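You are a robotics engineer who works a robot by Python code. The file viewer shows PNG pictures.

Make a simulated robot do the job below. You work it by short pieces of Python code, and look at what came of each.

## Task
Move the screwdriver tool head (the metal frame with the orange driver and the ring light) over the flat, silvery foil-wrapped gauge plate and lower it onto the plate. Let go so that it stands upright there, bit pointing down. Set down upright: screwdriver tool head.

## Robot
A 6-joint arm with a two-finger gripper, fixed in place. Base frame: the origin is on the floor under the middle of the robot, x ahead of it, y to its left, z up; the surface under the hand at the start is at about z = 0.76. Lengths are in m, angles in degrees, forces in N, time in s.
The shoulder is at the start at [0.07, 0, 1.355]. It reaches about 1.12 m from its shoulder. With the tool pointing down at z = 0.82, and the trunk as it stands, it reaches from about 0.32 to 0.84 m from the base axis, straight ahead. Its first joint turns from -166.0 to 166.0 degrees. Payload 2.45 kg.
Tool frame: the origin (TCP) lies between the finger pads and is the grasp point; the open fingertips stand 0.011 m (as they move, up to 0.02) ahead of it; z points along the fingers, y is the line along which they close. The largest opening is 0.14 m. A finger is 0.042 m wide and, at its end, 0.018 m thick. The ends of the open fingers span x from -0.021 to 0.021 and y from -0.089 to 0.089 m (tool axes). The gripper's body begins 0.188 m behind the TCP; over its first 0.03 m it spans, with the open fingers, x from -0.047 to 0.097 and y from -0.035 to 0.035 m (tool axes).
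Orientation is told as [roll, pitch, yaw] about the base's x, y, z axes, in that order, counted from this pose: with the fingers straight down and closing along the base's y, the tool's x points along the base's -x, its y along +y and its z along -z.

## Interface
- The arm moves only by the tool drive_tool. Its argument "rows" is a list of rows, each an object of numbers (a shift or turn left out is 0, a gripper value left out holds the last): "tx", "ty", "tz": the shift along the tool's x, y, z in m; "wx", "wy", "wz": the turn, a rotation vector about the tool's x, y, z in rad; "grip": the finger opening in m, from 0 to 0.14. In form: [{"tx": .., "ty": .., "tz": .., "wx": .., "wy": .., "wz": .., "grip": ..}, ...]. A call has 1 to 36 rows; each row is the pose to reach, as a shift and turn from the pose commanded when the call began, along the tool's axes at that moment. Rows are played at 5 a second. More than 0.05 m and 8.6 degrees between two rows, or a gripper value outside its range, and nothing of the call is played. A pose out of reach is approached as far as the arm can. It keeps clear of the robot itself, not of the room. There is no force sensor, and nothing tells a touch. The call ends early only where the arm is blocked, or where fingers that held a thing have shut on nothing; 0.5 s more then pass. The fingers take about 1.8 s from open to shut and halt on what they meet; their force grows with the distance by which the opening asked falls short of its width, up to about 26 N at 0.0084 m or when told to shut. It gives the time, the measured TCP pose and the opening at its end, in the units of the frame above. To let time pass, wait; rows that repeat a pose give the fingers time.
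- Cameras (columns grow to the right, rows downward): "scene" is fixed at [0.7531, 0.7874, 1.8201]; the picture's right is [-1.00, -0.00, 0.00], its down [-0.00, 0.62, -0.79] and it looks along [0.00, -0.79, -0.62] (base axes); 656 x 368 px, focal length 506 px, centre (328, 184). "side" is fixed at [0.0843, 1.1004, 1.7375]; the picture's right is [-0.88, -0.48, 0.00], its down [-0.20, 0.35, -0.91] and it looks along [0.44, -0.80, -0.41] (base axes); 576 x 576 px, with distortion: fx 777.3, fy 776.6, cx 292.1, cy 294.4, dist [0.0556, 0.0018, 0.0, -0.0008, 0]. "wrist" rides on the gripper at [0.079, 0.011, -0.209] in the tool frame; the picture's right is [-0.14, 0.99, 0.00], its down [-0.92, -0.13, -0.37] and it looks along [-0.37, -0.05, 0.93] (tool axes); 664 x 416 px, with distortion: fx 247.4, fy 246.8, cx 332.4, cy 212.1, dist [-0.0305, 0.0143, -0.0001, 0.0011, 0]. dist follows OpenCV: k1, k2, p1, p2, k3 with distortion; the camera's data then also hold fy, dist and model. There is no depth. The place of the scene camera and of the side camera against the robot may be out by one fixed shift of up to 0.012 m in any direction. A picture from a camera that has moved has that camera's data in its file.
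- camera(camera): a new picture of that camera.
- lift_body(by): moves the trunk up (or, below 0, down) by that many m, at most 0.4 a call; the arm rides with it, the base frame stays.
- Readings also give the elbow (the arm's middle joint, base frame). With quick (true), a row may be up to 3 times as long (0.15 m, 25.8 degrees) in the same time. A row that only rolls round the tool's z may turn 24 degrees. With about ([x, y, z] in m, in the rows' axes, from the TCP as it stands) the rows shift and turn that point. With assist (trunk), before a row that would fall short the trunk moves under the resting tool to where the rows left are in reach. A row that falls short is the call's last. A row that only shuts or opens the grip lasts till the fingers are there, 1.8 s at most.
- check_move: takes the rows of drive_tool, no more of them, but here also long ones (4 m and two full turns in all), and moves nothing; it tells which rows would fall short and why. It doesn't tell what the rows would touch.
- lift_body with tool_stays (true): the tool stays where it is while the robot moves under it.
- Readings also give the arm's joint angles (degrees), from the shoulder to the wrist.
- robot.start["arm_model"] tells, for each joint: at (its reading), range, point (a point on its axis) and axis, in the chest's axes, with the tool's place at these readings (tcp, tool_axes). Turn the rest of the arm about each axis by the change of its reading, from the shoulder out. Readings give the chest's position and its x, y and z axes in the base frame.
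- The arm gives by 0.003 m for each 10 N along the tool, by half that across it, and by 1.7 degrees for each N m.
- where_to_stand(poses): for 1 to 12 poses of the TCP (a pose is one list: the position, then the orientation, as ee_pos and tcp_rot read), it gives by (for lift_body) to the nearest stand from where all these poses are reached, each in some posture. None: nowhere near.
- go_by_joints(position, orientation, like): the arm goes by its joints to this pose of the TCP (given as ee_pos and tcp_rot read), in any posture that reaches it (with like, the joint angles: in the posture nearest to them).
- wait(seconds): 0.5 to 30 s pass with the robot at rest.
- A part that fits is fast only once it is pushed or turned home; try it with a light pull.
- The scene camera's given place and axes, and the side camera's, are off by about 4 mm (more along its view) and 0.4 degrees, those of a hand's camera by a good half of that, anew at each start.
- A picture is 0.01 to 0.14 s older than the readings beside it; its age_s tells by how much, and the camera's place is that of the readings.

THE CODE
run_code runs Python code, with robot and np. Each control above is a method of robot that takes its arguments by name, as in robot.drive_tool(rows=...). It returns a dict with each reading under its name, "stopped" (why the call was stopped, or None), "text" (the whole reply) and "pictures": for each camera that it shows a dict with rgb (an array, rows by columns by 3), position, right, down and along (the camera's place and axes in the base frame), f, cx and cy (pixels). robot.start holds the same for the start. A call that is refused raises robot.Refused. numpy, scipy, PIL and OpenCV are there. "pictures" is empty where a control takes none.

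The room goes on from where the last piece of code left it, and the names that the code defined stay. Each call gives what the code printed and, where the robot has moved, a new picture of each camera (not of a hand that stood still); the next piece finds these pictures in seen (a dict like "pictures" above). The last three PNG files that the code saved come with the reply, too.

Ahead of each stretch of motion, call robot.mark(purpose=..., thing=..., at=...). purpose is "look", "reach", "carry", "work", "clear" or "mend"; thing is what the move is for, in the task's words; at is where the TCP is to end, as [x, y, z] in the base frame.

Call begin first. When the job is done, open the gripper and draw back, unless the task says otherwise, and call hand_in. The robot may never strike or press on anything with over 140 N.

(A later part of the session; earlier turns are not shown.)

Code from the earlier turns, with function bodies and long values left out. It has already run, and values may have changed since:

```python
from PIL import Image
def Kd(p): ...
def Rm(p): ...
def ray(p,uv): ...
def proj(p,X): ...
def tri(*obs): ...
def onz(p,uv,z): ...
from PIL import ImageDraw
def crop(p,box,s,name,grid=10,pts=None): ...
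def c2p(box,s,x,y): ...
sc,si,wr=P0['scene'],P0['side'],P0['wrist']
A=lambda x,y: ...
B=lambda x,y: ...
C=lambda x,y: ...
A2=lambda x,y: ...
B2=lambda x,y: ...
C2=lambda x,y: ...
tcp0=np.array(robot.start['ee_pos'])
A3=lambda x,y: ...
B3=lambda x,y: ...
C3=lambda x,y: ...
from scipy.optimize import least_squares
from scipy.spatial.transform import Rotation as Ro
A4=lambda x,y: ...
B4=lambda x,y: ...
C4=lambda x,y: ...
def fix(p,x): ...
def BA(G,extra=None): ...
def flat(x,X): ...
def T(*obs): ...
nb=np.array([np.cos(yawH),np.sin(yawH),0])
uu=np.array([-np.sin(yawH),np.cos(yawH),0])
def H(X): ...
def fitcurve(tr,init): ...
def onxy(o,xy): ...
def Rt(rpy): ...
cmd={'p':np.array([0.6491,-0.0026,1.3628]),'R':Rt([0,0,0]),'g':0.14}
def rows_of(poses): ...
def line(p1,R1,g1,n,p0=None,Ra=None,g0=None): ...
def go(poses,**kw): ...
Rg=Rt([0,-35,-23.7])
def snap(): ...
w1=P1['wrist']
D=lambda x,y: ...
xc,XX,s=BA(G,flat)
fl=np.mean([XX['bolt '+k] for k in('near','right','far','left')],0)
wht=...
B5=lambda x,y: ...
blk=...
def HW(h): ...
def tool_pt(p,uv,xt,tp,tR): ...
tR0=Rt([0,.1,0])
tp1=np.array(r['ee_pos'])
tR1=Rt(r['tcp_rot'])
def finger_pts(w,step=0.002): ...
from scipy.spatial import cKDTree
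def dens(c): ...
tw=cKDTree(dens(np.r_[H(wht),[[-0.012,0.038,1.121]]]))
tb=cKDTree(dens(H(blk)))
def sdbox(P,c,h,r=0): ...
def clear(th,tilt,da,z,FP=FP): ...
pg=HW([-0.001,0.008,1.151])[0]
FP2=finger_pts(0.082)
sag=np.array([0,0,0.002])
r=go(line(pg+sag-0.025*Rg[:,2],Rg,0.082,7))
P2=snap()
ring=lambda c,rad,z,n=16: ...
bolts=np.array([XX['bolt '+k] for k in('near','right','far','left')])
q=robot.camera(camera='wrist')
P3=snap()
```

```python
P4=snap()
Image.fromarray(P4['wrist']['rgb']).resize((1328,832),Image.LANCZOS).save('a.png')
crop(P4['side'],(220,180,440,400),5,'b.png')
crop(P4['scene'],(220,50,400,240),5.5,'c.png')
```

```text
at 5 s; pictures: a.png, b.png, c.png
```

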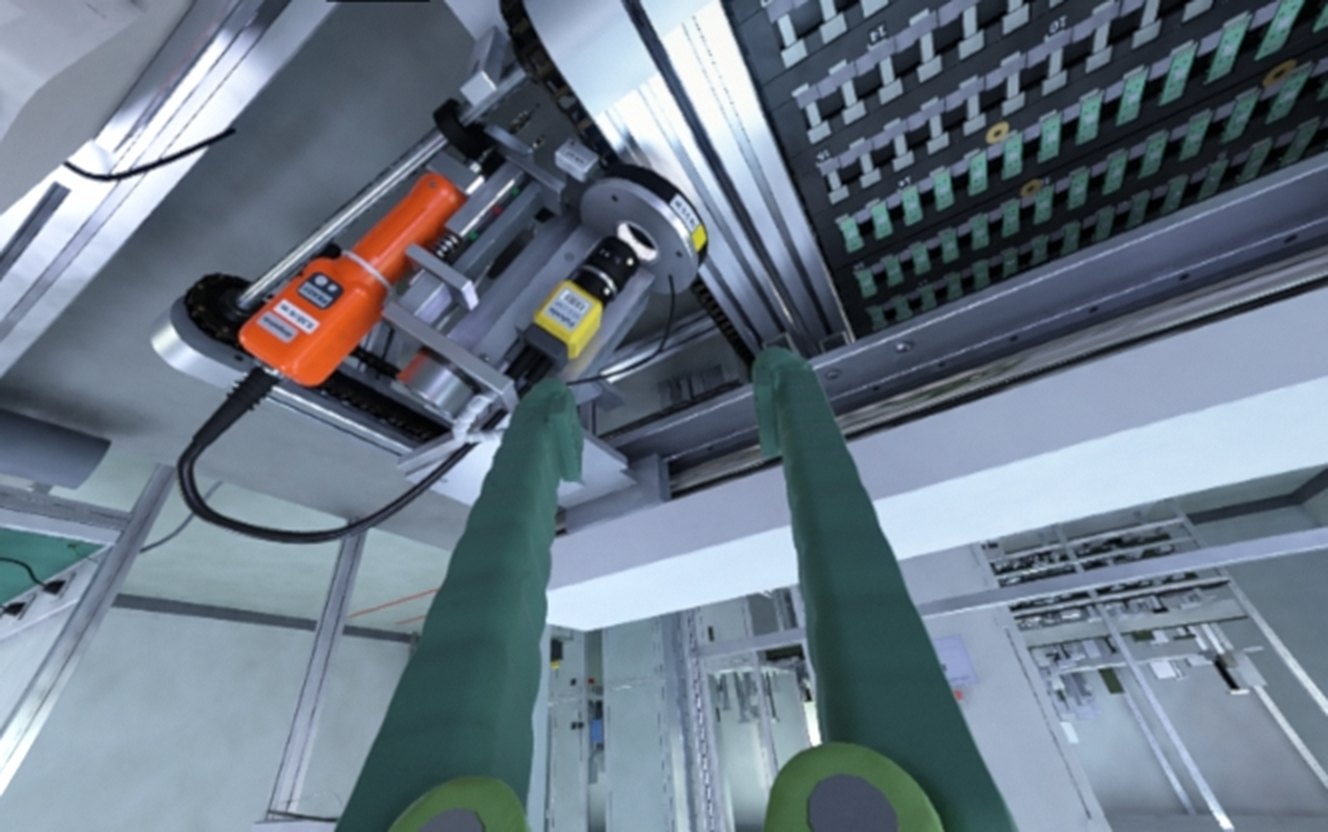

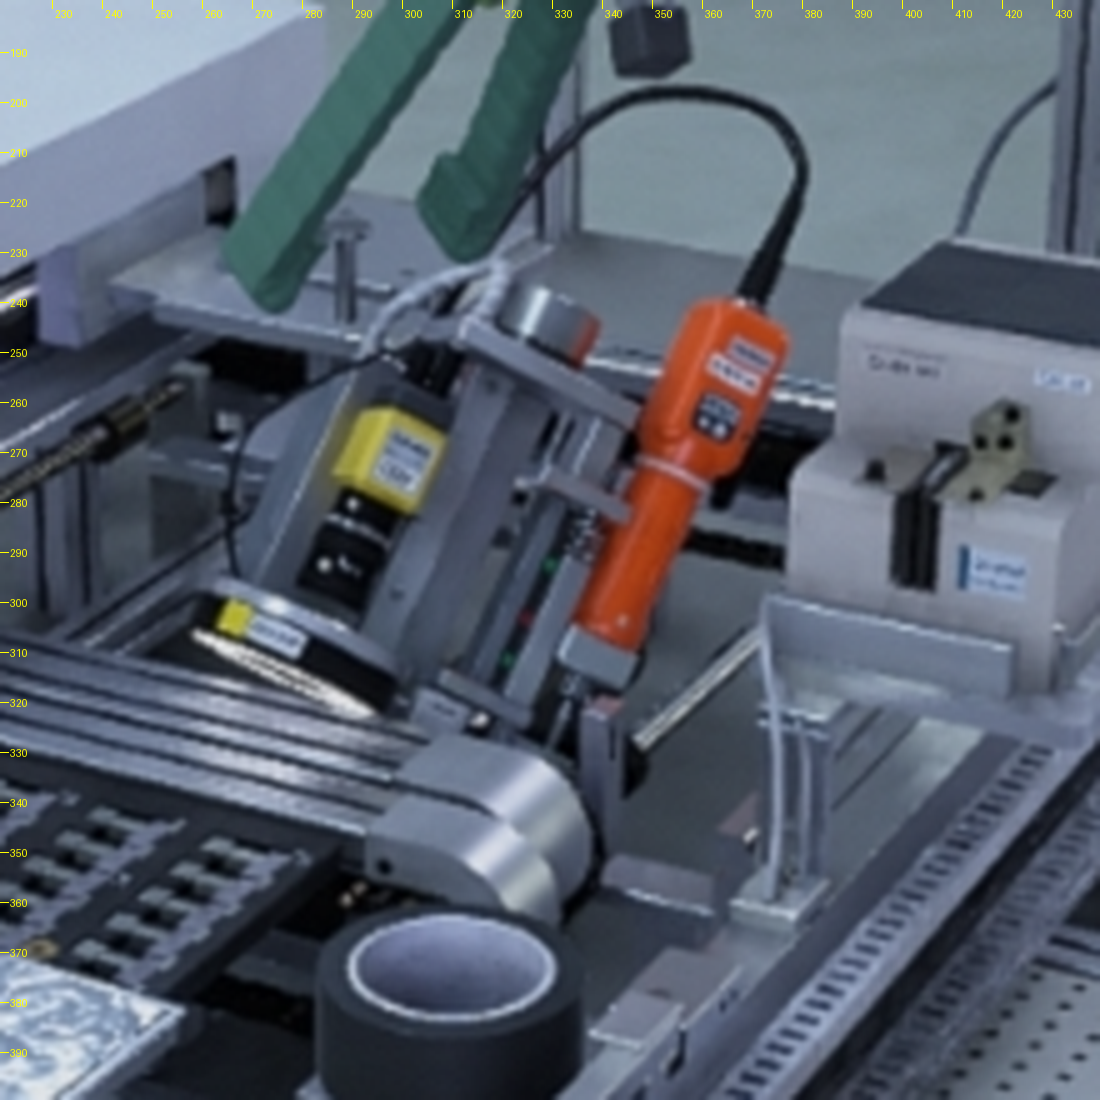

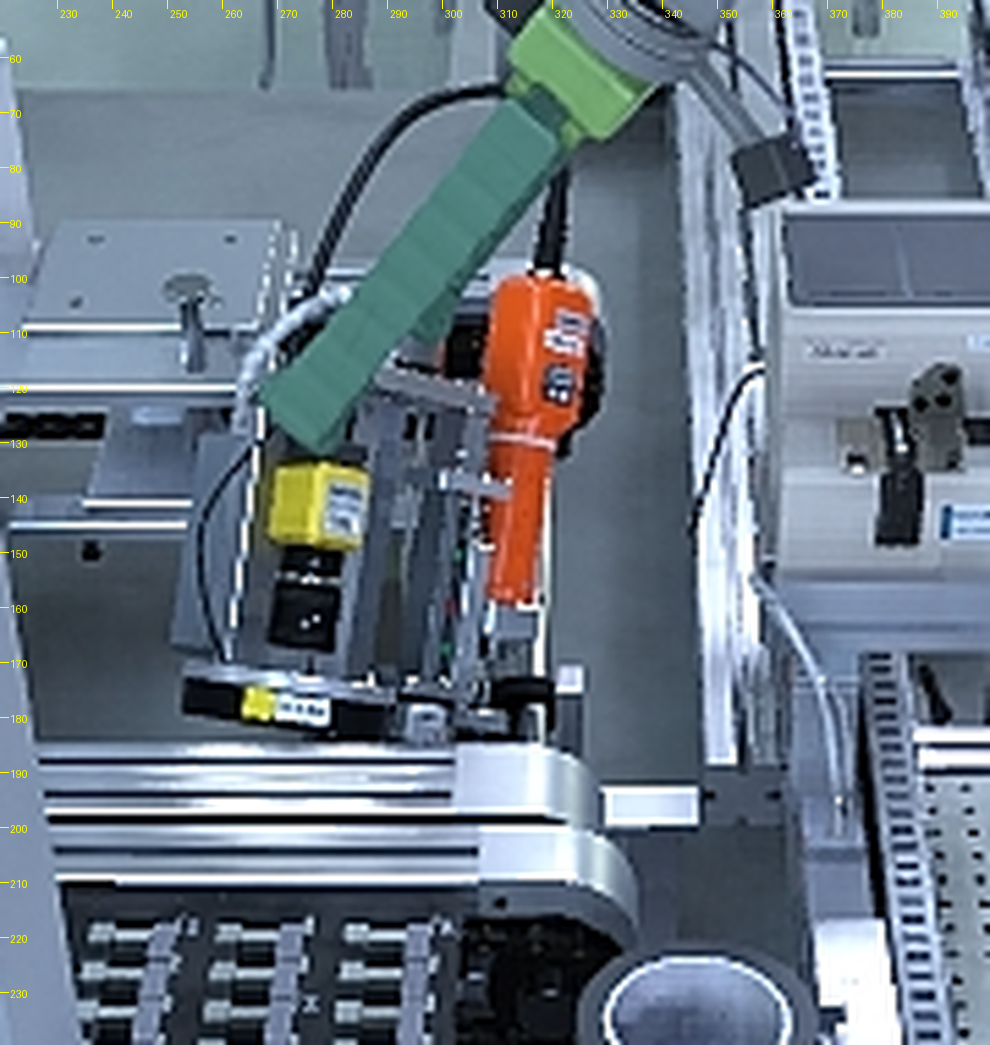

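```python
w3,s3,c3=P3['wrist'],P3['side'],P3['scene']
Dw=lambda x,y:(w3,c2p((200,20),5,x,y));Ds=lambda x,y:(s3,c2p((245,210),8,x,y));Dc=lambda x,y:(c3,c2p((240,100),9,x,y))
HM={k:H(XX[k])[0] for k in('ring hole front','ring hole right','ylabel','red','green','bolt near','bolt right','bolt far','bolt left')}
HM['tp near']=np.array([-0.0248,0.047,1.1205]);HM['tp right']=np.array([-0.0254,-0.0528,1.1207]);HM['dtop']=np.array([-0.0148,-0.0853,1.1911]);HM['bit']=np.array([-0.0152,-0.0856,0.9019])
HM['bun']=np.array([-0.0283,-0.0196,1.0762]);HM['buf']=np.array([-0.0305,-0.0668,1.0759])
print(HM)
def fitpose(obs,R0_=None,t0=None):
    c0=np.array([0,0,1.04])
    cams={id(p):fix(p,xc) for k,(p,uv) in obs}
    def res(z):
        R=Ro.from_rotvec(z[:3]).as_matrix()
        return np.concatenate([proj(cams[id(p)],R@(HM[k]-c0)+z[3:])[0]-uv for k,(p,uv) in obs])
    s=least_squares(res,np.r_[[0.5,0,-0.4] if R0_ is None else Ro.from_matrix(R0_).as_rotvec(),[0.85,-0.4,1.0] if t0 is None else t0],loss='soft_l1')
    R=Ro.from_rotvec(s.x[:3]).as_matrix()
    print([(k,p['name'][:2],e.round(1).tolist()) for (k,(p,uv)),e in zip(obs,s.fun.reshape(-1,2))])
    return R,s.x[3:]-R@c0
obs3=[('ring hole right',Dw(537,396)),('ring hole front',Dw(697,535)),('ylabel',Dw(746,495)),('red',Dw(243,425)),('green',Dw(182,489)),('tp near',Dw(255,880)),('bun',Dw(155,628)),('buf',Dw(12,528)),
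('ylabel',Ds(176,750)),('red',Ds(642,748)),('green',Ds(680,663)),('tp near',Ds(552,270)),
('ylabel',Dc(243,701)),('red',Dc(556,542)),('green',Dc(570,458)),
('dtop',(s3,c2p((220,180),5,748,305))),('dtop',(c3,c2p((220,50),5.5,548,274))),('dtop',(w3,c2p((0,0),2,268,372)))]
RH,tH=fitpose(obs3)
print(RH,'tilt',np.degrees(np.arccos(RH[2,2])))
def HW3(h): return np.atleast_2d(h)@RH.T+tH
for k in HM: print(k,HW3(HM[k]))
print('flange',HW3([0,0,1.14]),'com?',HW3([0,0.007,1.04]),'camera',HW3([-0.014,0.05,1.05]))
# cameras expressed in head frame
Rz0=np.c_[nb,uu,[0,0,1]]
def inhead(p,R,t):
    q=fix(p,xc);q['position']=R.T@(q['position']-t)
    for a in('right','down','along'): q[a]=R.T@q[a]
    return q
def TH(*obs):
    return tri(*[(inhead(p,*((RH,tH) if any(p is x for x in(w3,s3,c3)) else (Rz0,fl))),uv) for p,uv in obs])
print('bit',TH(D(270,135),Dw(346,162)))
print('col screw low',TH(D(565,295),Dw(424,542),Ds(433,710)))
print('col screw up',TH(Dw(211,795),Ds(587,377)))
print('yellow corners',TH(D(768,334),Dw(428,764),Ds(425,412)),TH(D(640,342),Dw(337,697),Ds(514,461)),TH(D(748,240),Dw(503,655),Ds(378,540)),TH(D(628,250),Dw(415,601),Ds(462,583)),sep='\n')
print('nozzle',TH(D(335,150),Dw(360,241)))
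print('small box red',TH(D(428,70),Dw(432,258)))
```

```text
{'ring hole front': array([-0.0347,  0.0895,  0.9594]), 'ring hole right': array([-0.0486,  0.0295,  0.9593]), 'ylabel': array([-0.0425,  0.0956,  0.9427]), 'red': array([-0.0211, -0.045 ,  1.0063]), 'green': array([-0.0226, -0.0442,  1.0351]), 'bolt near': array([-0.0109,  0.0131,  1.1533]), 'bolt right': array([-0.0132, -0.0107,  1.153 ]), 'bolt far': array([ 0.0105, -0.0133,  1.1526]), 'bolt left': array([0.0136, 0.0109, 1.1529]), 'tp near': array([-0.0248,  0.047 ,  1.1205]), 'tp right': array([-0.0254, -0.0528,  1.1207]), 'dtop': array([-0.0148, -0.0853,  1.1911]), 'bit': array([-0.0152, -0.0856,  0.9019]), 'bun': array([-0.0283, -0.0196,  1.0762]), 'buf': array([-0.0305, -0.0668,  1.0759])}
[('ring hole right', 'wr', [-0.0, 0.6]), ('ring hole front', 'wr', [-0.1, 0.3]), ('ylabel', 'wr', [0.1, 0.1]), ('red', 'wr', [-0.4, 0.7]), ('green', 'wr', [-0.1, 0.2]), ('tp near', 'wr', [0.6, -0.6]), ('bun', 'wr', [0.4, -1.1]), ('buf', 'wr', [0.9, -0.2]), ('ylabel', 'si', [0.9, 0.1]), ('red', 'si', [1.0, -0.4]), ('green', 'si', [1.1, -0.8]), ('tp near', 'si', [0.2, -0.3]), ('ylabel', 'sc', [0.2, -0.2]), ('red', 'sc', [0.6, -0.7]), ('green', 'sc', [0.6, -1.1]), ('dtop', 'si', [0.2, -0.0]), ('dtop', 'sc', [-0.0, -0.2]), ('dtop', 'wr', [2.2, -1.4])]
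[[ 0.7278  0.6707 -0.1433]
 [-0.6064  0.5317 -0.5912]
 [-0.3203  0.5172  0.7937]] tilt 37.47045751828023
ring hole front [[ 0.9202 -0.3093  0.9859]]
ring hole right [[ 0.8699 -0.3327  0.9593]]
ylabel [[ 0.921  -0.2914  0.9783]]
red [[ 0.8332 -0.4167  0.9492]]
green [[ 0.8285 -0.4324  0.973 ]]
bolt near [[ 0.8585 -0.479   1.0927]]
bolt right [[ 0.8409 -0.49    1.0809]]
bolt far [[ 0.8565 -0.5056  1.0716]]
bolt left [[ 0.875  -0.4947  1.0834]]
tp near [[ 0.8759 -0.4331  1.0886]]
tp right [[ 0.8085 -0.4859  1.0374]]
dtop [[ 0.7843 -0.5513  1.073 ]]
bit [[ 0.8252 -0.3802  0.8435]]
bun [[ 0.835  -0.4402  1.0201]]
buf [[ 0.8018 -0.4638  0.9962]]
flange [[ 0.8596 -0.4847  1.0718]] com? [[ 0.8786 -0.4218  0.9961]] camera [[ 0.8958 -0.3964  1.0308]]
bit (array([-0.0121, -0.0881,  0.8937]), [[-0.1, -0.1], [0.1, 0.2]])
col screw low (array([0.007 , 0.0115, 0.9895]), [[-0.0, 0.0], [0.5, 0.4], [0.4, 0.1]])
col screw up (array([0.0067, 0.011 , 1.1009]), [[0.3, 0.2], [0.2, 0.1]])
yellow corners
(array([-0.0239,  0.0654,  1.0655]), [[-1.0, -0.2], [0.5, 0.2], [-0.2, -0.4]])
(array([-0.0247,  0.032 ,  1.0636]), [[0.8, 0.3], [0.1, -0.2], [0.4, 0.2]])
(array([-0.028 ,  0.0646,  1.0253]), [[-1.8, -0.3], [0.8, 0.3], [-0.4, -0.7]])
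(array([-0.0277,  0.0326,  1.0247]), [[0.5, 0.7], [0.5, -0.9], [0.4, -0.1]])
nozzle (array([-0.0179, -0.0616,  0.9223]), [[-0.0, -0.0], [0.0, 0.0]])
small box red (array([-0.0471, -0.0233,  0.9364]), [[-0.2, -0.2], [0.1, 0.3]])
at 5 s; pictures: none, as the robot has not moved
```

```python
def stack(n,N=12):
    ps=[robot.camera(camera=n)['pictures'][n] for _ in range(N)]
    q=dict(ps[-1]);q['name']=n;q['rgb']=np.mean([p['rgb'] for p in ps],0).round().astype(np.uint8);return q
def gam(p,g=0.65):
    q=dict(p);q['rgb']=(255*(p['rgb']/255.)**g).astype(np.uint8);return q
w3['rgb']=stack('wrist')['rgb'];s3['rgb']=stack('side')['rgb'];c3['rgb']=stack('scene')['rgb']
crop(gam(w3),(190,20,310,140),9,'a.png')
crop(gam(w3),(180,100,340,240),7,'b.png')
crop(gam(P2['wrist']),(210,30,400,240),5.5,'c.png')
```

```text
at 5 s; pictures: a.png, b.png, c.png
```

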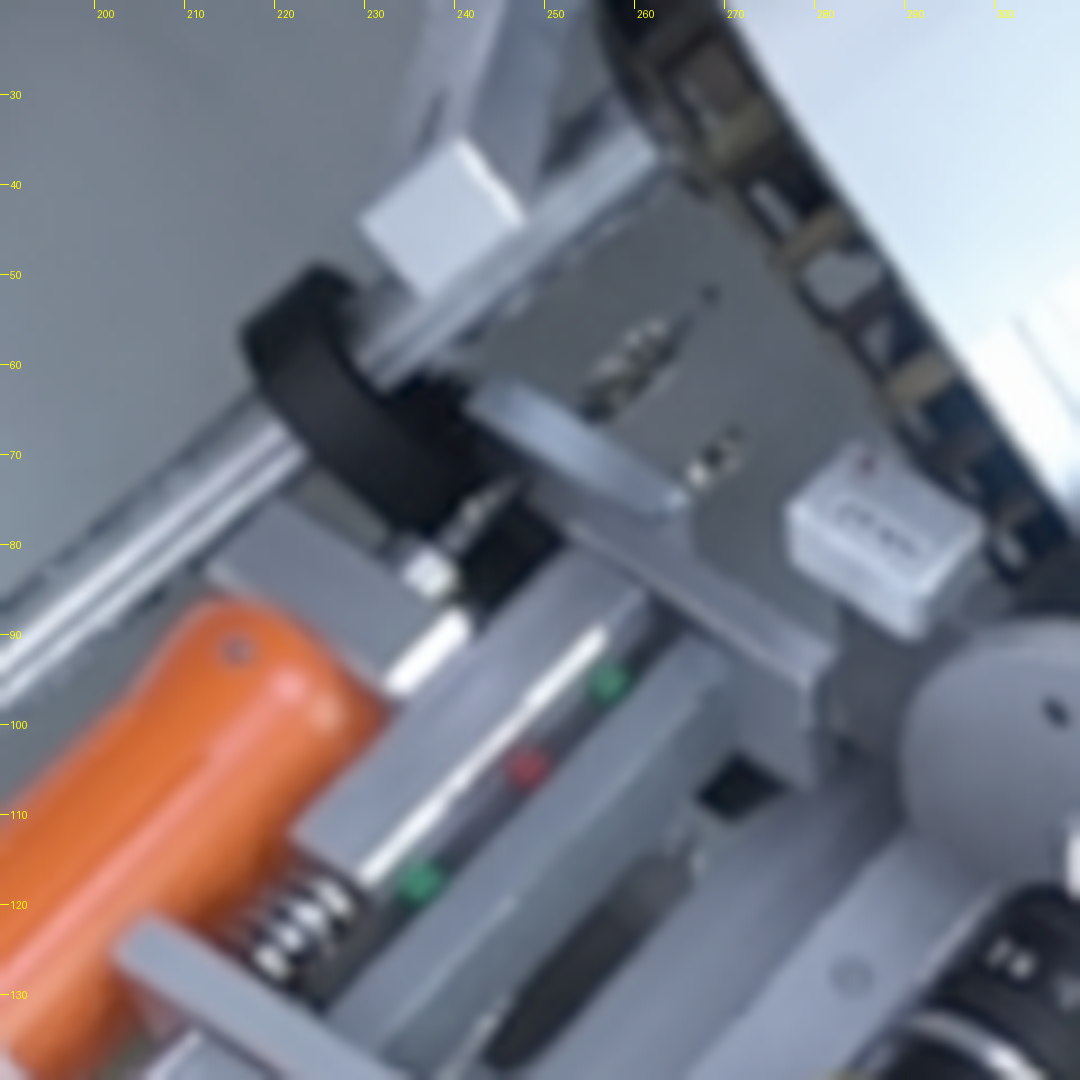

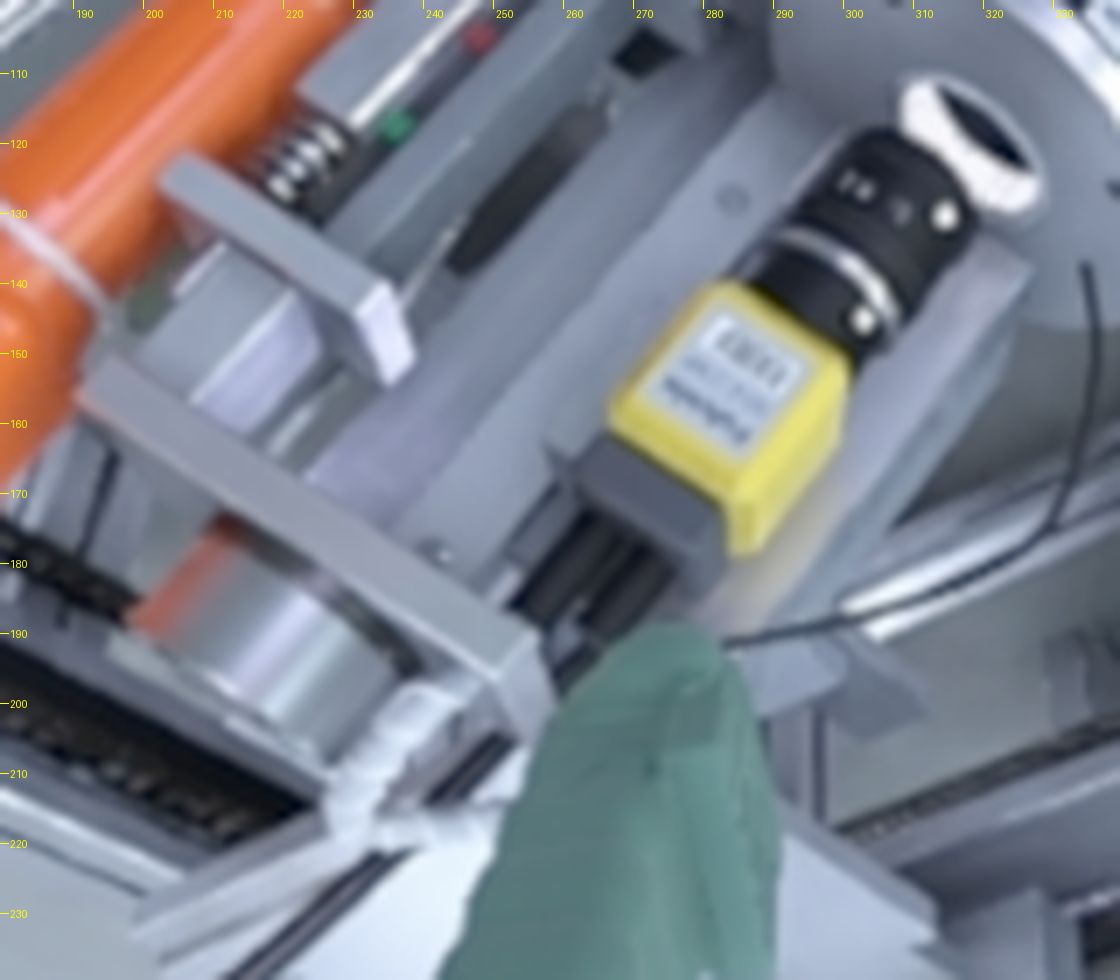

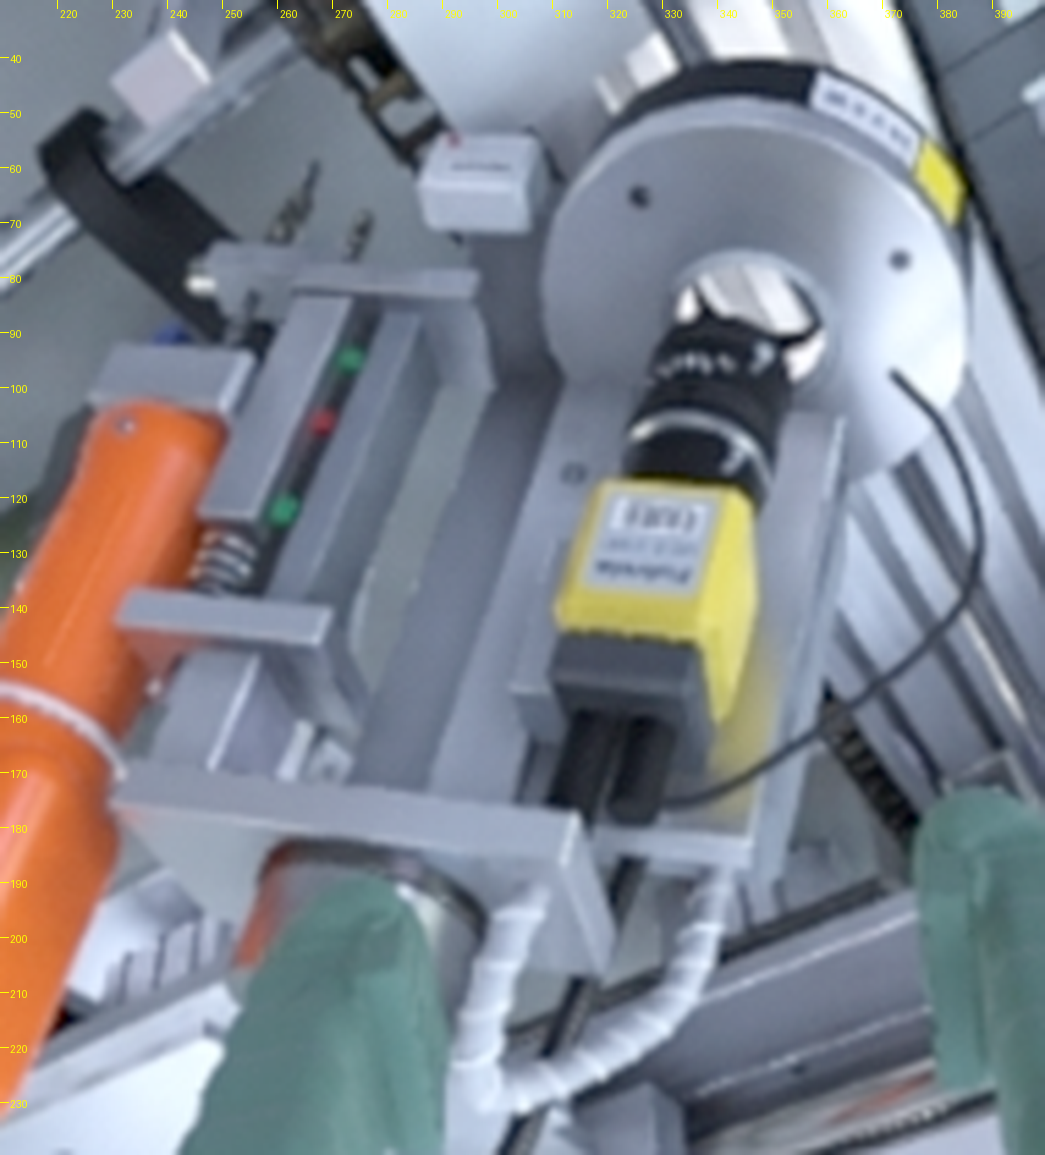

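```python
SE={k:dict(v,name=k) for k,v in seen.items()}
print([(k,np.abs(SE[k]['rgb'].astype(int)-P4[k]['rgb']).mean()) for k in SE],[P2[k]['age_s'] for k in P2],[SE[k]['age_s'] for k in SE])
HM['cs low']=np.array([0.007,0.0115,0.9895]);HM['cs up']=np.array([0.0067,0.011,1.1009]);HM['bit']=np.array([-0.0145,-0.087,0.894]);HM['sred']=np.array([-0.0471,-0.0233,0.9364])
w2=P2['wrist'];E=lambda x,y:(w2,c2p((210,30),5.5,x,y))
obs2=[('ring hole right',E(639,196)),('ring hole front',E(900,259)),('ylabel',E(938,180)),('red',E(321,421)),('green',E(284,510)),('tp near',E(562,862)),('cs low',E(573,474)),('bit',E(316,164)),('sred',E(455,139))]
R2,t2=fitpose(obs2);print(R2,np.degrees(np.arccos(R2[2,2])))
tp2=np.array(r['ee_pos']);tR2=Rt(r['tcp_rot']);FPw=finger_pts(0.083)@tR2.T+tp2
s2=P2['side'];Es=lambda x,y:(s2,c2p((240,170),8,x,y));c2=P2['scene'];Ec=lambda x,y:(c2,c2p((240,50),9,x,y))
# one-parameter tilt about the rail edge for the fixed cameras
def tiltpose(a,y0=-0.319):
    Rx=Ro.from_rotvec([np.radians(a),0,0]).as_matrix();pv=np.array([0,y0,0.933]);return Rx@Rz0,Rx@(fl-pv)+pv
for nm,ob in(('side',[('tp near',Es(414,590)),('dtop',Es(782,348))]),('scene',[('tp near',Ec(400,718)),('tp right',Ec(563,610)),('green',Ec(546,880))])):
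    f=lambda z:np.concatenate([proj(fix(p,xc),tiltpose(z[0])[0]@HM[k]+tiltpose(z[0])[1])[0]-uv for k,(p,uv) in ob])
    s=least_squares(f,[10.]);print(nm,s.x,s.fun.round(1))
import matplotlib;matplotlib.use('Agg')
```

```text
[('scene', np.float64(3.137036331300813)), ('wrist', np.float64(18.82168216133766)), ('side', np.float64(3.0276270736882718))] [0.108, 0.105, 0.129] [0.131, 0.113, 0.125]
[('ring hole right', 'wr', [-0.0, 0.3]), ('ring hole front', 'wr', [0.1, 0.0]), ('ylabel', 'wr', [0.1, -0.0]), ('red', 'wr', [-0.3, 0.9]), ('green', 'wr', [-0.4, -0.1]), ('tp near', 'wr', [0.1, -0.7]), ('cs low', 'wr', [1.0, 0.3]), ('bit', 'wr', [0.2, -1.1]), ('sred', 'wr', [-0.5, 0.2])]
[[ 0.9171  0.3988 -0.0001]
 [-0.3765  0.8658 -0.3297]
 [-0.1314  0.3023  0.9441]] 19.247563958143814
side [14.5568] [ 0.   0.1 -0.1  0.3]
scene [10.226] [-0.1  0.2 -0.1 -0.6  0.2 -0.3]
Traceback (most recent call last):
  File "code18", line 16, in <module>
    import matplotlib;matplotlib.use('Agg')
    ^^^^^^^^^^^^^^^^^
ModuleNotFoundError: No module named 'matplotlib'
at 5 s; pictures: none, as the robot has not moved
```

```python
def plot2(sets,name,ax=((1,2),(0,2),(1,0)),S=2200):
    im=Image.new('RGB',(1800,950),'white');d=ImageDraw.Draw(im)
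    for j,(a,b) in enumerate(ax):
        ob=1.10 if b==2 else 0
        f=lambda P:np.c_[300+600*j+P[:,a]*S,475-(P[:,b]-ob)*S]
        for g in np.arange(-0.12,0.121,0.02):
            x=300+600*j+g*S;d.line([x,0,x,950],fill=(230,230,230));d.text((x,0),'%.2f'%g,fill='black')
        for g in np.arange(-0.2,0.201,0.02):
            y=475-g*S;d.line([600*j+20,y,600*j+580,y],fill=(230,230,230));d.text((600*j,y),'%.2f'%(g+ob),fill='black')
        for P,c in sets:
            for x,y in f(P): d.point([x,y],fill=c)
    im.save(name)
def boxe(lo,hi,n=60):
    o=[];t=np.linspace(0,1,n)
    for i in range(3):
        for a in(0,1):
            for b in(0,1):
                w=np.zeros((n,3));w[:,i]=t;w[:,(i+1)%3]=a;w[:,(i+2)%3]=b;o.append(np.array(lo)+w*(np.array(hi)-lo))
    return np.concatenate(o)
circ=lambda c,rad,z,n=150:np.array([[c[0]+rad*np.cos(a),c[1]+rad*np.sin(a),z] for a in np.linspace(0,2*np.pi,n)])
model=np.r_[boxe([-.025,-.053,1.111],[.026,.047,1.121]),boxe([-.034,-.107,1.121],[.004,-.063,1.189]),circ((0,0),.024,1.153),circ((0,0),.024,1.121),
 boxe([-.027,.032,1.025],[.004,.065,1.066]),circ((-.014,.052),.053,.9595),circ((-.014,.052),.052,.933),boxe([-.028,-.066,1.068],[.005,-.019,1.076]),boxe([.007,0,.96],[.017,.022,1.111]),dens(H(blk)),dens(H(wht)),circ((-.015,-.085),.017,1.1),circ((-.015,-.085),.017,1.01),boxe([-.016,-.087,.894],[-.014,-.085,1.0])]
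sets=[(model,'black')]
FPs=finger_pts(0.083,0.004)@tR2.T+tp2
for a,c in((0,'red'),(10.2,'green'),(19.2,'blue'),(28,'orange')):
    R,t=tiltpose(a);Q=(FPs[len(FPs)//2:]-t)@R;sets.append((Q,c))
plot2(sets,'a.png')
crop(inhead(w3,RH,tH),(80,10,400,290),3.6,'b.png',grid=20,pts=model[::6])
B6=lambda x,y:(s3,c2p((220,180),5,x,y));A6=lambda x,y:(c3,c2p((220,50),5.5,x,y))
print('feeder top corner near',T(A6(790,310),B6(845,312)),'far',T(A6(778,213),B6(950,240)),'step',T(A6(778,470),B6(790,478)))
print('post',T(A6(568,680),B6(602,705),Dw(195,122)))
crop(c3,(330,60,440,200),7,'c.png')
```

```text
feeder top corner near (array([ 0.6647, -0.3788,  1.1468]), [[-0.2, 0.5], [0.3, -0.5]]) far (array([ 0.6639, -0.496 ,  1.1408]), [[0.3, -0.8], [-0.5, 0.9]]) step (array([ 0.6696, -0.3375,  1.0831]), [[-0.2, 0.4], [0.3, -0.5]])
post (array([ 0.7711, -0.3693,  0.9351]), [[0.1, -0.3], [0.4, 0.4], [1.2, 0.7]])
at 5 s; pictures: a.png, b.png, c.png
```

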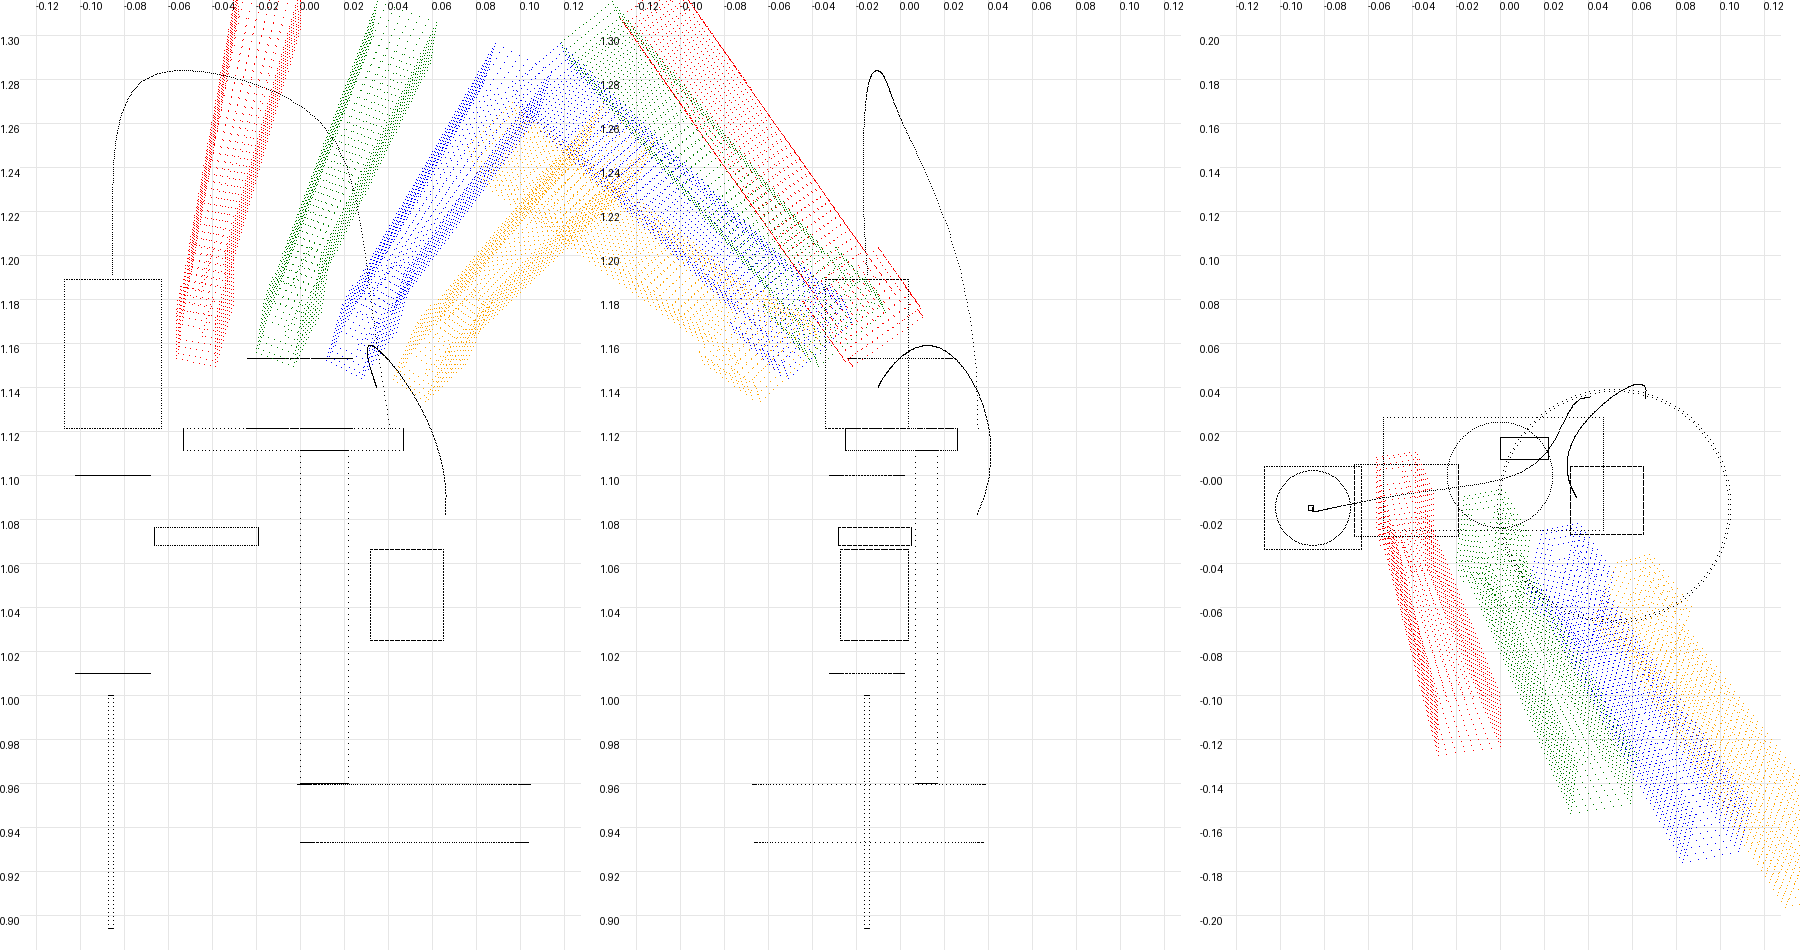

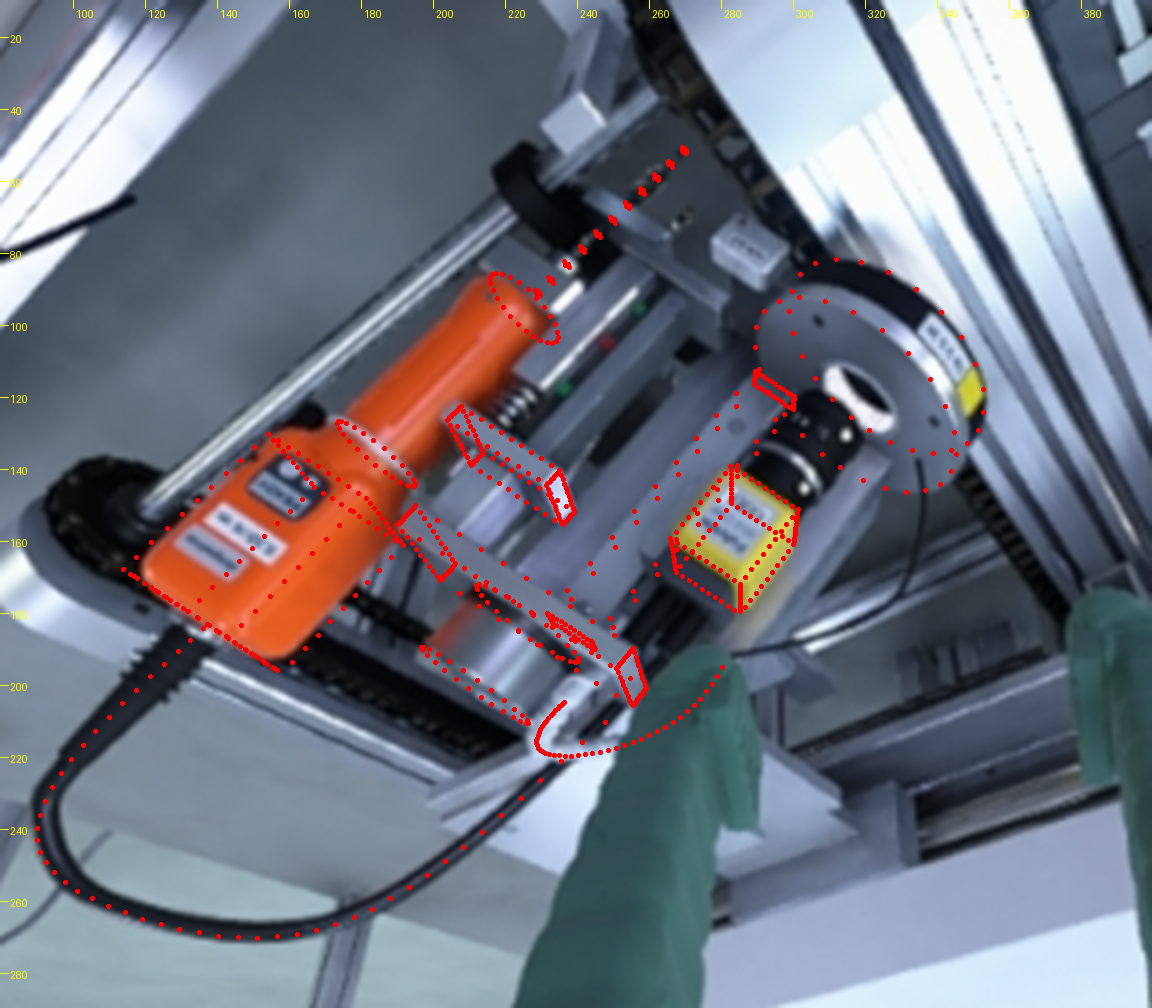

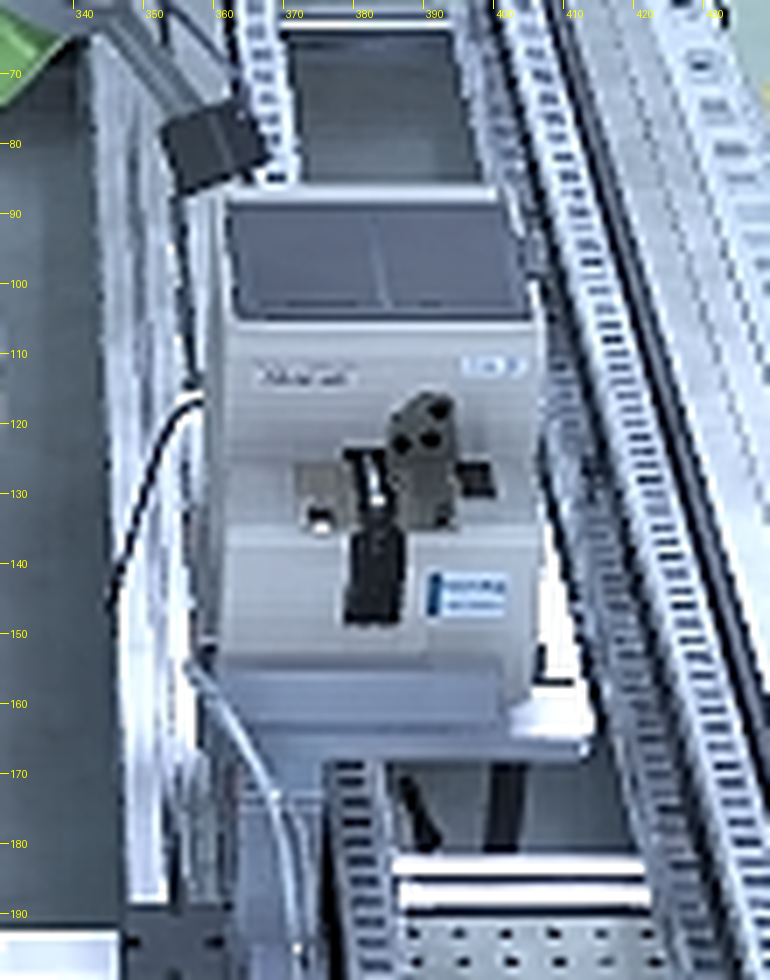

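```python
AM=robot.start['arm_model'];q0=np.array(AM['at']);JP=np.array(AM['point']);JA=np.array(AM['axis'],float);chest=np.array([0.0406,0.0008,1.354])
def FK(q,full=False):
    R=np.eye(3);t=np.zeros(3);pts=[]
    for i in range(7):
        pts.append(R@JP[i]+t+chest)
        if i==2: continue
        Ri=Ro.from_rotvec(JA[i]/np.linalg.norm(JA[i])*np.radians(q[i]-q0[i])).as_matrix()
        t=t+R@(JP[i]-Ri@JP[i]);R=R@Ri
    o=(R@np.array(AM['tcp'])+t+chest,R@np.array(AM['tool_axes']).T)
    return o+(np.array(pts),) if full else o
def IK(p,R,qi):
    def f(z):
        a,b=FK(z);return np.r_[(a-p)*5,Ro.from_matrix(b@R.T).as_rotvec(),(z-qi)*1e-5]
    s=least_squares(f,np.array(qi,float));return s.x,np.linalg.norm(s.fun[:6])
qn=np.array(r['joint angles']);print(FK(qn)[0],r['ee_pos'])
def grasp_R(th,ph,sg):
    th,ph=np.radians([th,ph]);z=np.array([np.cos(th)*np.cos(ph),np.sin(th)*np.cos(ph),np.sin(ph)]);x=sg*np.array([-np.sin(th),np.cos(th),0]);return np.c_[x,np.cross(z,x),z]
def cyl(z0,z1,rad): return np.array([[rad*np.cos(a),rad*np.sin(a),z] for a in np.linspace(0,6.28,24) for z in np.linspace(z0,z1,12)])
HAND=np.r_[boxe([-.047,-.035,-.225],[.035,.035,-.18],10),boxe([.055,-.013,-.25],[.11,.035,-.195],8),cyl(-.27,-.22,.04),cyl(-.37,-.27,.055)]
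def feeder(P): return np.minimum(sdbox(P,[.612,-.445,1.05],[.065,.072,.1]),sdbox(P,[.612,-.42,1.03],[.065,.09,.058])).min()
def Rup(yaw): return Ro.from_euler('z',yaw,degrees=True).as_matrix()
for th,sg in((-15,1),(-15,-1),(-20,-1),(-25,-1)):
    Rh=grasp_R(th,6,sg);ph_=np.array([-0.002,-0.005,1.1345])-0.021*Rh[:,2]
    pG=HW3(ph_)[0];RG=RH@Rh
    print('---',th,sg,pG,RG[:,2],'feeder',feeder(HAND@RG.T+pG),'turn',np.degrees(Ro.from_matrix(RG@cmd['R'].T).magnitude()))
    RP=Rup(-45)@Rh;pP=Rup(-45)@ph_+[0.83,0.025,0.005]
    path=line(pG-0.07*RG[:,2],RG,None,8)+[(pG,RG,None)]+line(np.array([.83,-.38,1.23]),RP,None,4,pG,RG)+line(pP+[0,0,.09],RP,None,3,np.array([.83,-.38,1.23]),RP)+[(pP,RP,None)]
    q=qn
    for p,R,_ in path:
        q,e=IK(p,R,q);print(q.round(0),round(e,3),round(feeder(HAND@R.T+p),3))
```

```text
[ 0.8592 -0.2987  1.1742] [0.8593, -0.2998, 1.175]
--- -15 1 [ 0.8448 -0.4665  1.073 ] [ 0.5115 -0.7812 -0.3579] feeder 0.03154991579475709 turn 141.05488231378368
[21. 44.  0. 83. -4. 16. 12.] 0.0 0.174
[22. 44.  0. 89.  6.  4. 16.] 0.0 0.149
[ 23.  45.  -0.  97.   3. -13.  39.] 0.0 0.122
[ 22.  48.  -0. 101.  14. -29.  53.] 0.0 0.084
[ 20.  52.  -0. 101.  27. -41.  69.] 0.0 0.07
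[ 18.  56.  -0.  98.  40. -47.  82.] 0.0 0.065
[ 16.  59.  -0.  94.  50. -49.  89.] 0.0 0.064
[ 16.  59.  -0.  92.  54. -49.  92.] 0.0 0.065
[ 20.  67.  -0.  79.  54. -44.  87.] 0.0 0.032
[ 18.  66.  -0.  81.  54. -50.  84.] 0.0 0.046
[ 14.  64.  -0.  85.  54. -62.  77.] 0.0 0.073
[ 11.  63.  -0.  87.  53. -73.  71.] 0.0 0.105
[ 10.  62.  -0.  88.  51. -77.  67.] 0.0 0.121
[ -0.  61.  -0.  91.  61. -82.  66.] 0.0 0.208
[-19.  64.  -0.  85.  78. -90.  59.] 0.0 0.4
[-28.  68.  -0.  75.  85. -94.  53.] 0.0 0.507
[-28.  78.  -0.  67.  85. -94.  56.] 0.0 0.499
--- -15 -1 [ 0.8448 -0.4665  1.073 ] [ 0.5115 -0.7812 -0.3579] feeder -0.008935832298599927 turn 58.68936649989367
[ 20.  45.  -0.  80. -12.  20.  13.] 0.0 0.181
[ 19.  45.  -0.  83. -32.  18.  29.] 0.0 0.169
[ 17.  46.  -0.  86. -64.  18.  54.] 0.0 0.15
[ 16.  48.   0.  88. -92.  24.  76.] 0.0 0.127
[  16.   52.    0.   91. -109.   32.   87.] 0.0 0.103
[  15.   55.   -0.   92. -119.   41.   91.] 0.0 0.075
[  16.   58.   -0.   92. -124.   47.   92.] 0.0 0.053
[  16.   59.   -0.   92. -126.   49.   92.] 0.0 0.045
[  20.   67.    0.   79. -126.   44.   87.] 0.0 -0.009
[  18.   66.    0.   81. -126.   50.   84.] 0.0 0.004
[  14.   64.    0.   85. -126.   62.   77.] 0.0 0.044
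[  11.   63.    0.   87. -127.   73.   71.] 0.0 0.086
[  10.   62.    0.   88. -129.   77.   67.] 0.0 0.105
[  -0.   61.   -0.   91. -119.   82.   66.] 0.0 0.19
[ -19.   64.   -0.   85. -102.   90.   59.] 0.0 0.381
[-28.  68.  -0.  75. -95.  94.  53.] 0.0 0.488
[-28.  78.  -0.  67. -95.  94.  56.] 0.0 0.481
--- -20 -1 [ 0.8464 -0.4659  1.0738] [ 0.4371 -0.8094 -0.3923] feeder 0.00307483284469552 turn 58.01341830019082
[ 20.  45.   0.  80. -12.  20.  13.] 0.0 0.182
[ 18.  46.   0.  81. -31.  19.  27.] 0.0 0.172
[ 17.  47.  -0.  83. -57.  21.  48.] 0.0 0.156
[ 15.  49.  -0.  85. -81.  26.  65.] 0.0 0.136
[ 14.  52.  -0.  86. -97.  33.  75.] 0.0 0.115
[  14.   56.   -0.   87. -107.   41.   79.] 0.0 0.093
[  14.   59.   -0.   87. -112.   46.   81.] 0.0 0.073
[  14.   60.   -0.   87. -114.   48.   81.] 0.0 0.065
[  18.   68.   -0.   74. -114.   44.   76.] 0.0 0.003
[  16.   67.   -0.   76. -115.   50.   75.] 0.0 0.022
[  12.   65.   -0.   80. -117.   62.   70.] 0.0 0.06
[   9.   64.   -0.   82. -120.   73.   65.] 0.0 0.098
[   8.   64.   -0.   83. -122.   78.   63.] 0.0 0.115
[  -2.   63.    0.   86. -113.   83.   62.] 0.0 0.204
[-20.  66.   0.  78. -98.  92.  55.] 0.0 0.398
[-28.  71.   0.  67. -92.  97.  47.] 0.0 0.505
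[-28.  82.   0.  58. -91.  97.  50.] 0.0 0.498
--- -25 -1 [ 0.848  -0.4654  1.0744] [ 0.3591 -0.8318 -0.4231] feeder 0.01916527198737961 turn 57.72664200910247
[ 20.  45.  -0.  80. -12.  20.  13.] 0.0 0.183
[ 18.  46.  -0.  80. -29.  21.  26.] 0.0 0.175
[ 17.  48.  -0.  81. -51.  23.  43.] 0.0 0.161
[ 15.  50.  -0.  81. -71.  28.  56.] 0.0 0.145
[ 14.  54.  -0.  82. -85.  35.  64.] 0.0 0.127
[ 13.  57.   0.  81. -95.  42.  68.] 0.0 0.109
[  13.   60.    0.   81. -100.   47.   70.] 0.0 0.091
[  13.   62.    0.   80. -102.   49.   70.] 0.0 0.084
[  17.   69.    0.   68. -102.   45.   65.] 0.0 0.019
[  15.   68.    0.   70. -104.   51.   65.] 0.0 0.038
[  11.   67.    0.   74. -109.   63.   63.] 0.0 0.075
[   8.   67.   -0.   76. -114.   75.   60.] 0.0 0.11
[   7.   66.   -0.   78. -116.   79.   58.] 0.0 0.126
[  -2.   66.   -0.   79. -108.   85.   57.] 0.0 0.218
[-20.  70.  -0.  70. -94.  94.  50.] 0.0 0.413
[-28.  75.  -0.  57. -89. 100.  42.] 0.0 0.521
[-28.  87.  -0.  47. -89. 100.  43.] 0.0 0.514
at 5 s; pictures: none, as the robot has not moved
```

```python
from scipy.spatial import ConvexHull
hullpts=np.r_[model,boxe([0.017,0.03,.96],[.056,.08,1.085],3),boxe([-.05,-.03,.933],[-.03,0,.955],3),[[-0.02,0.105,1.04]]]
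HU=ConvexHull(hullpts).equations
def hulld(Pw,R=None,t=None):
    Q=(Pw-(tH if t is None else t))@(RH if R is None else R);return (Q@HU[:,:3].T+HU[:,3]).max(1).min()
Rh=grasp_R(-15,6,1);ph_=np.array([-0.002,-0.005,1.1345])-0.021*Rh[:,2]
pG=HW3(ph_)[0];RG=RH@Rh;pPre=pG-0.075*RG[:,2]
qa,_=IK(cmd['p'],cmd['R'],qn);qb,_=IK(pPre,RG,np.array([16,59,0,92,54,-49,92.]))
ctrl=np.array([0.80,-0.31,1.19])
path=[];N=26;q=qa.copy();prev=(cmd['p'],cmd['R'])
for i in range(1,N+1):
    s_=i/N;s_=s_*s_*(3-2*s_)
    pt=(1-s_)**2*cmd['p']+2*s_*(1-s_)*ctrl+s_**2*pPre
    q[4:]=qa[4:]+(qb[4:]-qa[4:])*s_
    def f(z): qq=q.copy();qq[[0,1,3]]=z;return FK(qq)[0]-pt
    q[[0,1,3]]=least_squares(f,q[[0,1,3]],xtol=1e-12,gtol=1e-14).x
    p,R=FK(q);R=Ro.from_matrix(R).as_matrix();g=0.082+(0.056-0.082)*s_;path.append((pt,R,g))
    print(q.round(0),pt,round(np.degrees(Ro.from_matrix(R@prev[1].T).magnitude()),1),round(hulld(finger_pts(g,.006)@R.T+pt),3),round(feeder(HAND@R.T+pt),3));prev=(pt,R)
print(robot.check_move(rows=rows_of(path+[(pG,RG,None)]))['text'])
```

```text
[20. 45.  0. 80. -6. 20.  9.] [ 0.8592 -0.2992  1.1736] 0.7 0.11 0.184
[20. 44.  0. 81. -5. 19. 10.] [ 0.8578 -0.2995  1.174 ] 1.9 0.111 0.183
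[21. 44.  0. 82. -4. 18. 12.] [ 0.8554 -0.3     1.1746] 3.1 0.111 0.181
[21. 43.  0. 84. -2. 16. 14.] [ 0.8524 -0.3008  1.1752] 4.2 0.112 0.178
[21. 43.  0. 86. -0. 14. 17.] [ 0.8488 -0.302   1.1757] 5.1 0.112 0.176
[22. 42.  0. 88.  2. 11. 20.] [ 0.8448 -0.3036  1.176 ] 5.9 0.113 0.173
[22. 41.  0. 90.  5.  8. 24.] [ 0.8405 -0.3057  1.176 ] 6.6 0.114 0.171
[22. 41.  0. 92.  7.  5. 28.] [ 0.8361 -0.3084  1.1755] 7.2 0.114 0.169
[22. 40.  0. 95. 11.  1. 32.] [ 0.8318 -0.3118  1.1745] 7.6 0.115 0.165
[22. 40.  0. 97. 14. -3. 36.] [ 0.8275 -0.3157  1.1728] 8.0 0.115 0.159
[22. 40.  0. 99. 17. -6. 41.] [ 0.8235 -0.3204  1.1704] 8.1 0.114 0.15
[ 22.  40.   0. 100.  20. -10.  46.] [ 0.8198 -0.3258  1.1672] 8.2 0.112 0.141
[ 22.  41.   0. 102.  24. -15.  51.] [ 0.8166 -0.3317  1.1633] 8.2 0.109 0.131
[ 21.  42.   0. 102.  27. -19.  55.] [ 0.8137 -0.3383  1.1588] 8.1 0.105 0.122
[ 21.  43.   0. 103.  31. -23.  60.] [ 0.8113 -0.3453  1.1535] 7.9 0.1 0.115
[ 20.  44.   0. 103.  34. -26.  65.] [ 0.8094 -0.3527  1.1477] 7.6 0.094 0.109
[ 19.  46.   0. 103.  37. -30.  69.] [ 0.808  -0.3604  1.1416] 7.2 0.087 0.105
[ 19.  48.   0. 102.  40. -34.  73.] [ 0.8069 -0.3681  1.1351] 6.8 0.079 0.102
[ 18.  49.   0. 101.  43. -37.  77.] [ 0.8063 -0.3757  1.1287] 6.3 0.07 0.099
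[ 17.  51.   0. 100.  46. -40.  81.] [ 0.8059 -0.383   1.1223] 5.8 0.06 0.094
[ 17.  53.   0.  98.  48. -43.  84.] [ 0.8058 -0.3897  1.1163] 5.2 0.051 0.086
[ 16.  55.   0.  97.  50. -45.  87.] [ 0.8059 -0.3957  1.1109] 4.5 0.043 0.08
[ 16.  57.   0.  95.  52. -47.  89.] [ 0.8061 -0.4008  1.1064] 3.7 0.036 0.075
[ 16.  58.   0.  94.  53. -49.  91.] [ 0.8063 -0.4046  1.1029] 2.8 0.031 0.072
[ 16.  59.   0.  93.  54. -49.  92.] [ 0.8064 -0.407   1.1007] 1.8 0.028 0.07
[ 16.  59.   0.  93.  54. -50.  92.] [ 0.8065 -0.4079  1.0999] 0.6 0.026 0.069
every row is in reach
at 5 s; pictures: scene, wrist, side
```

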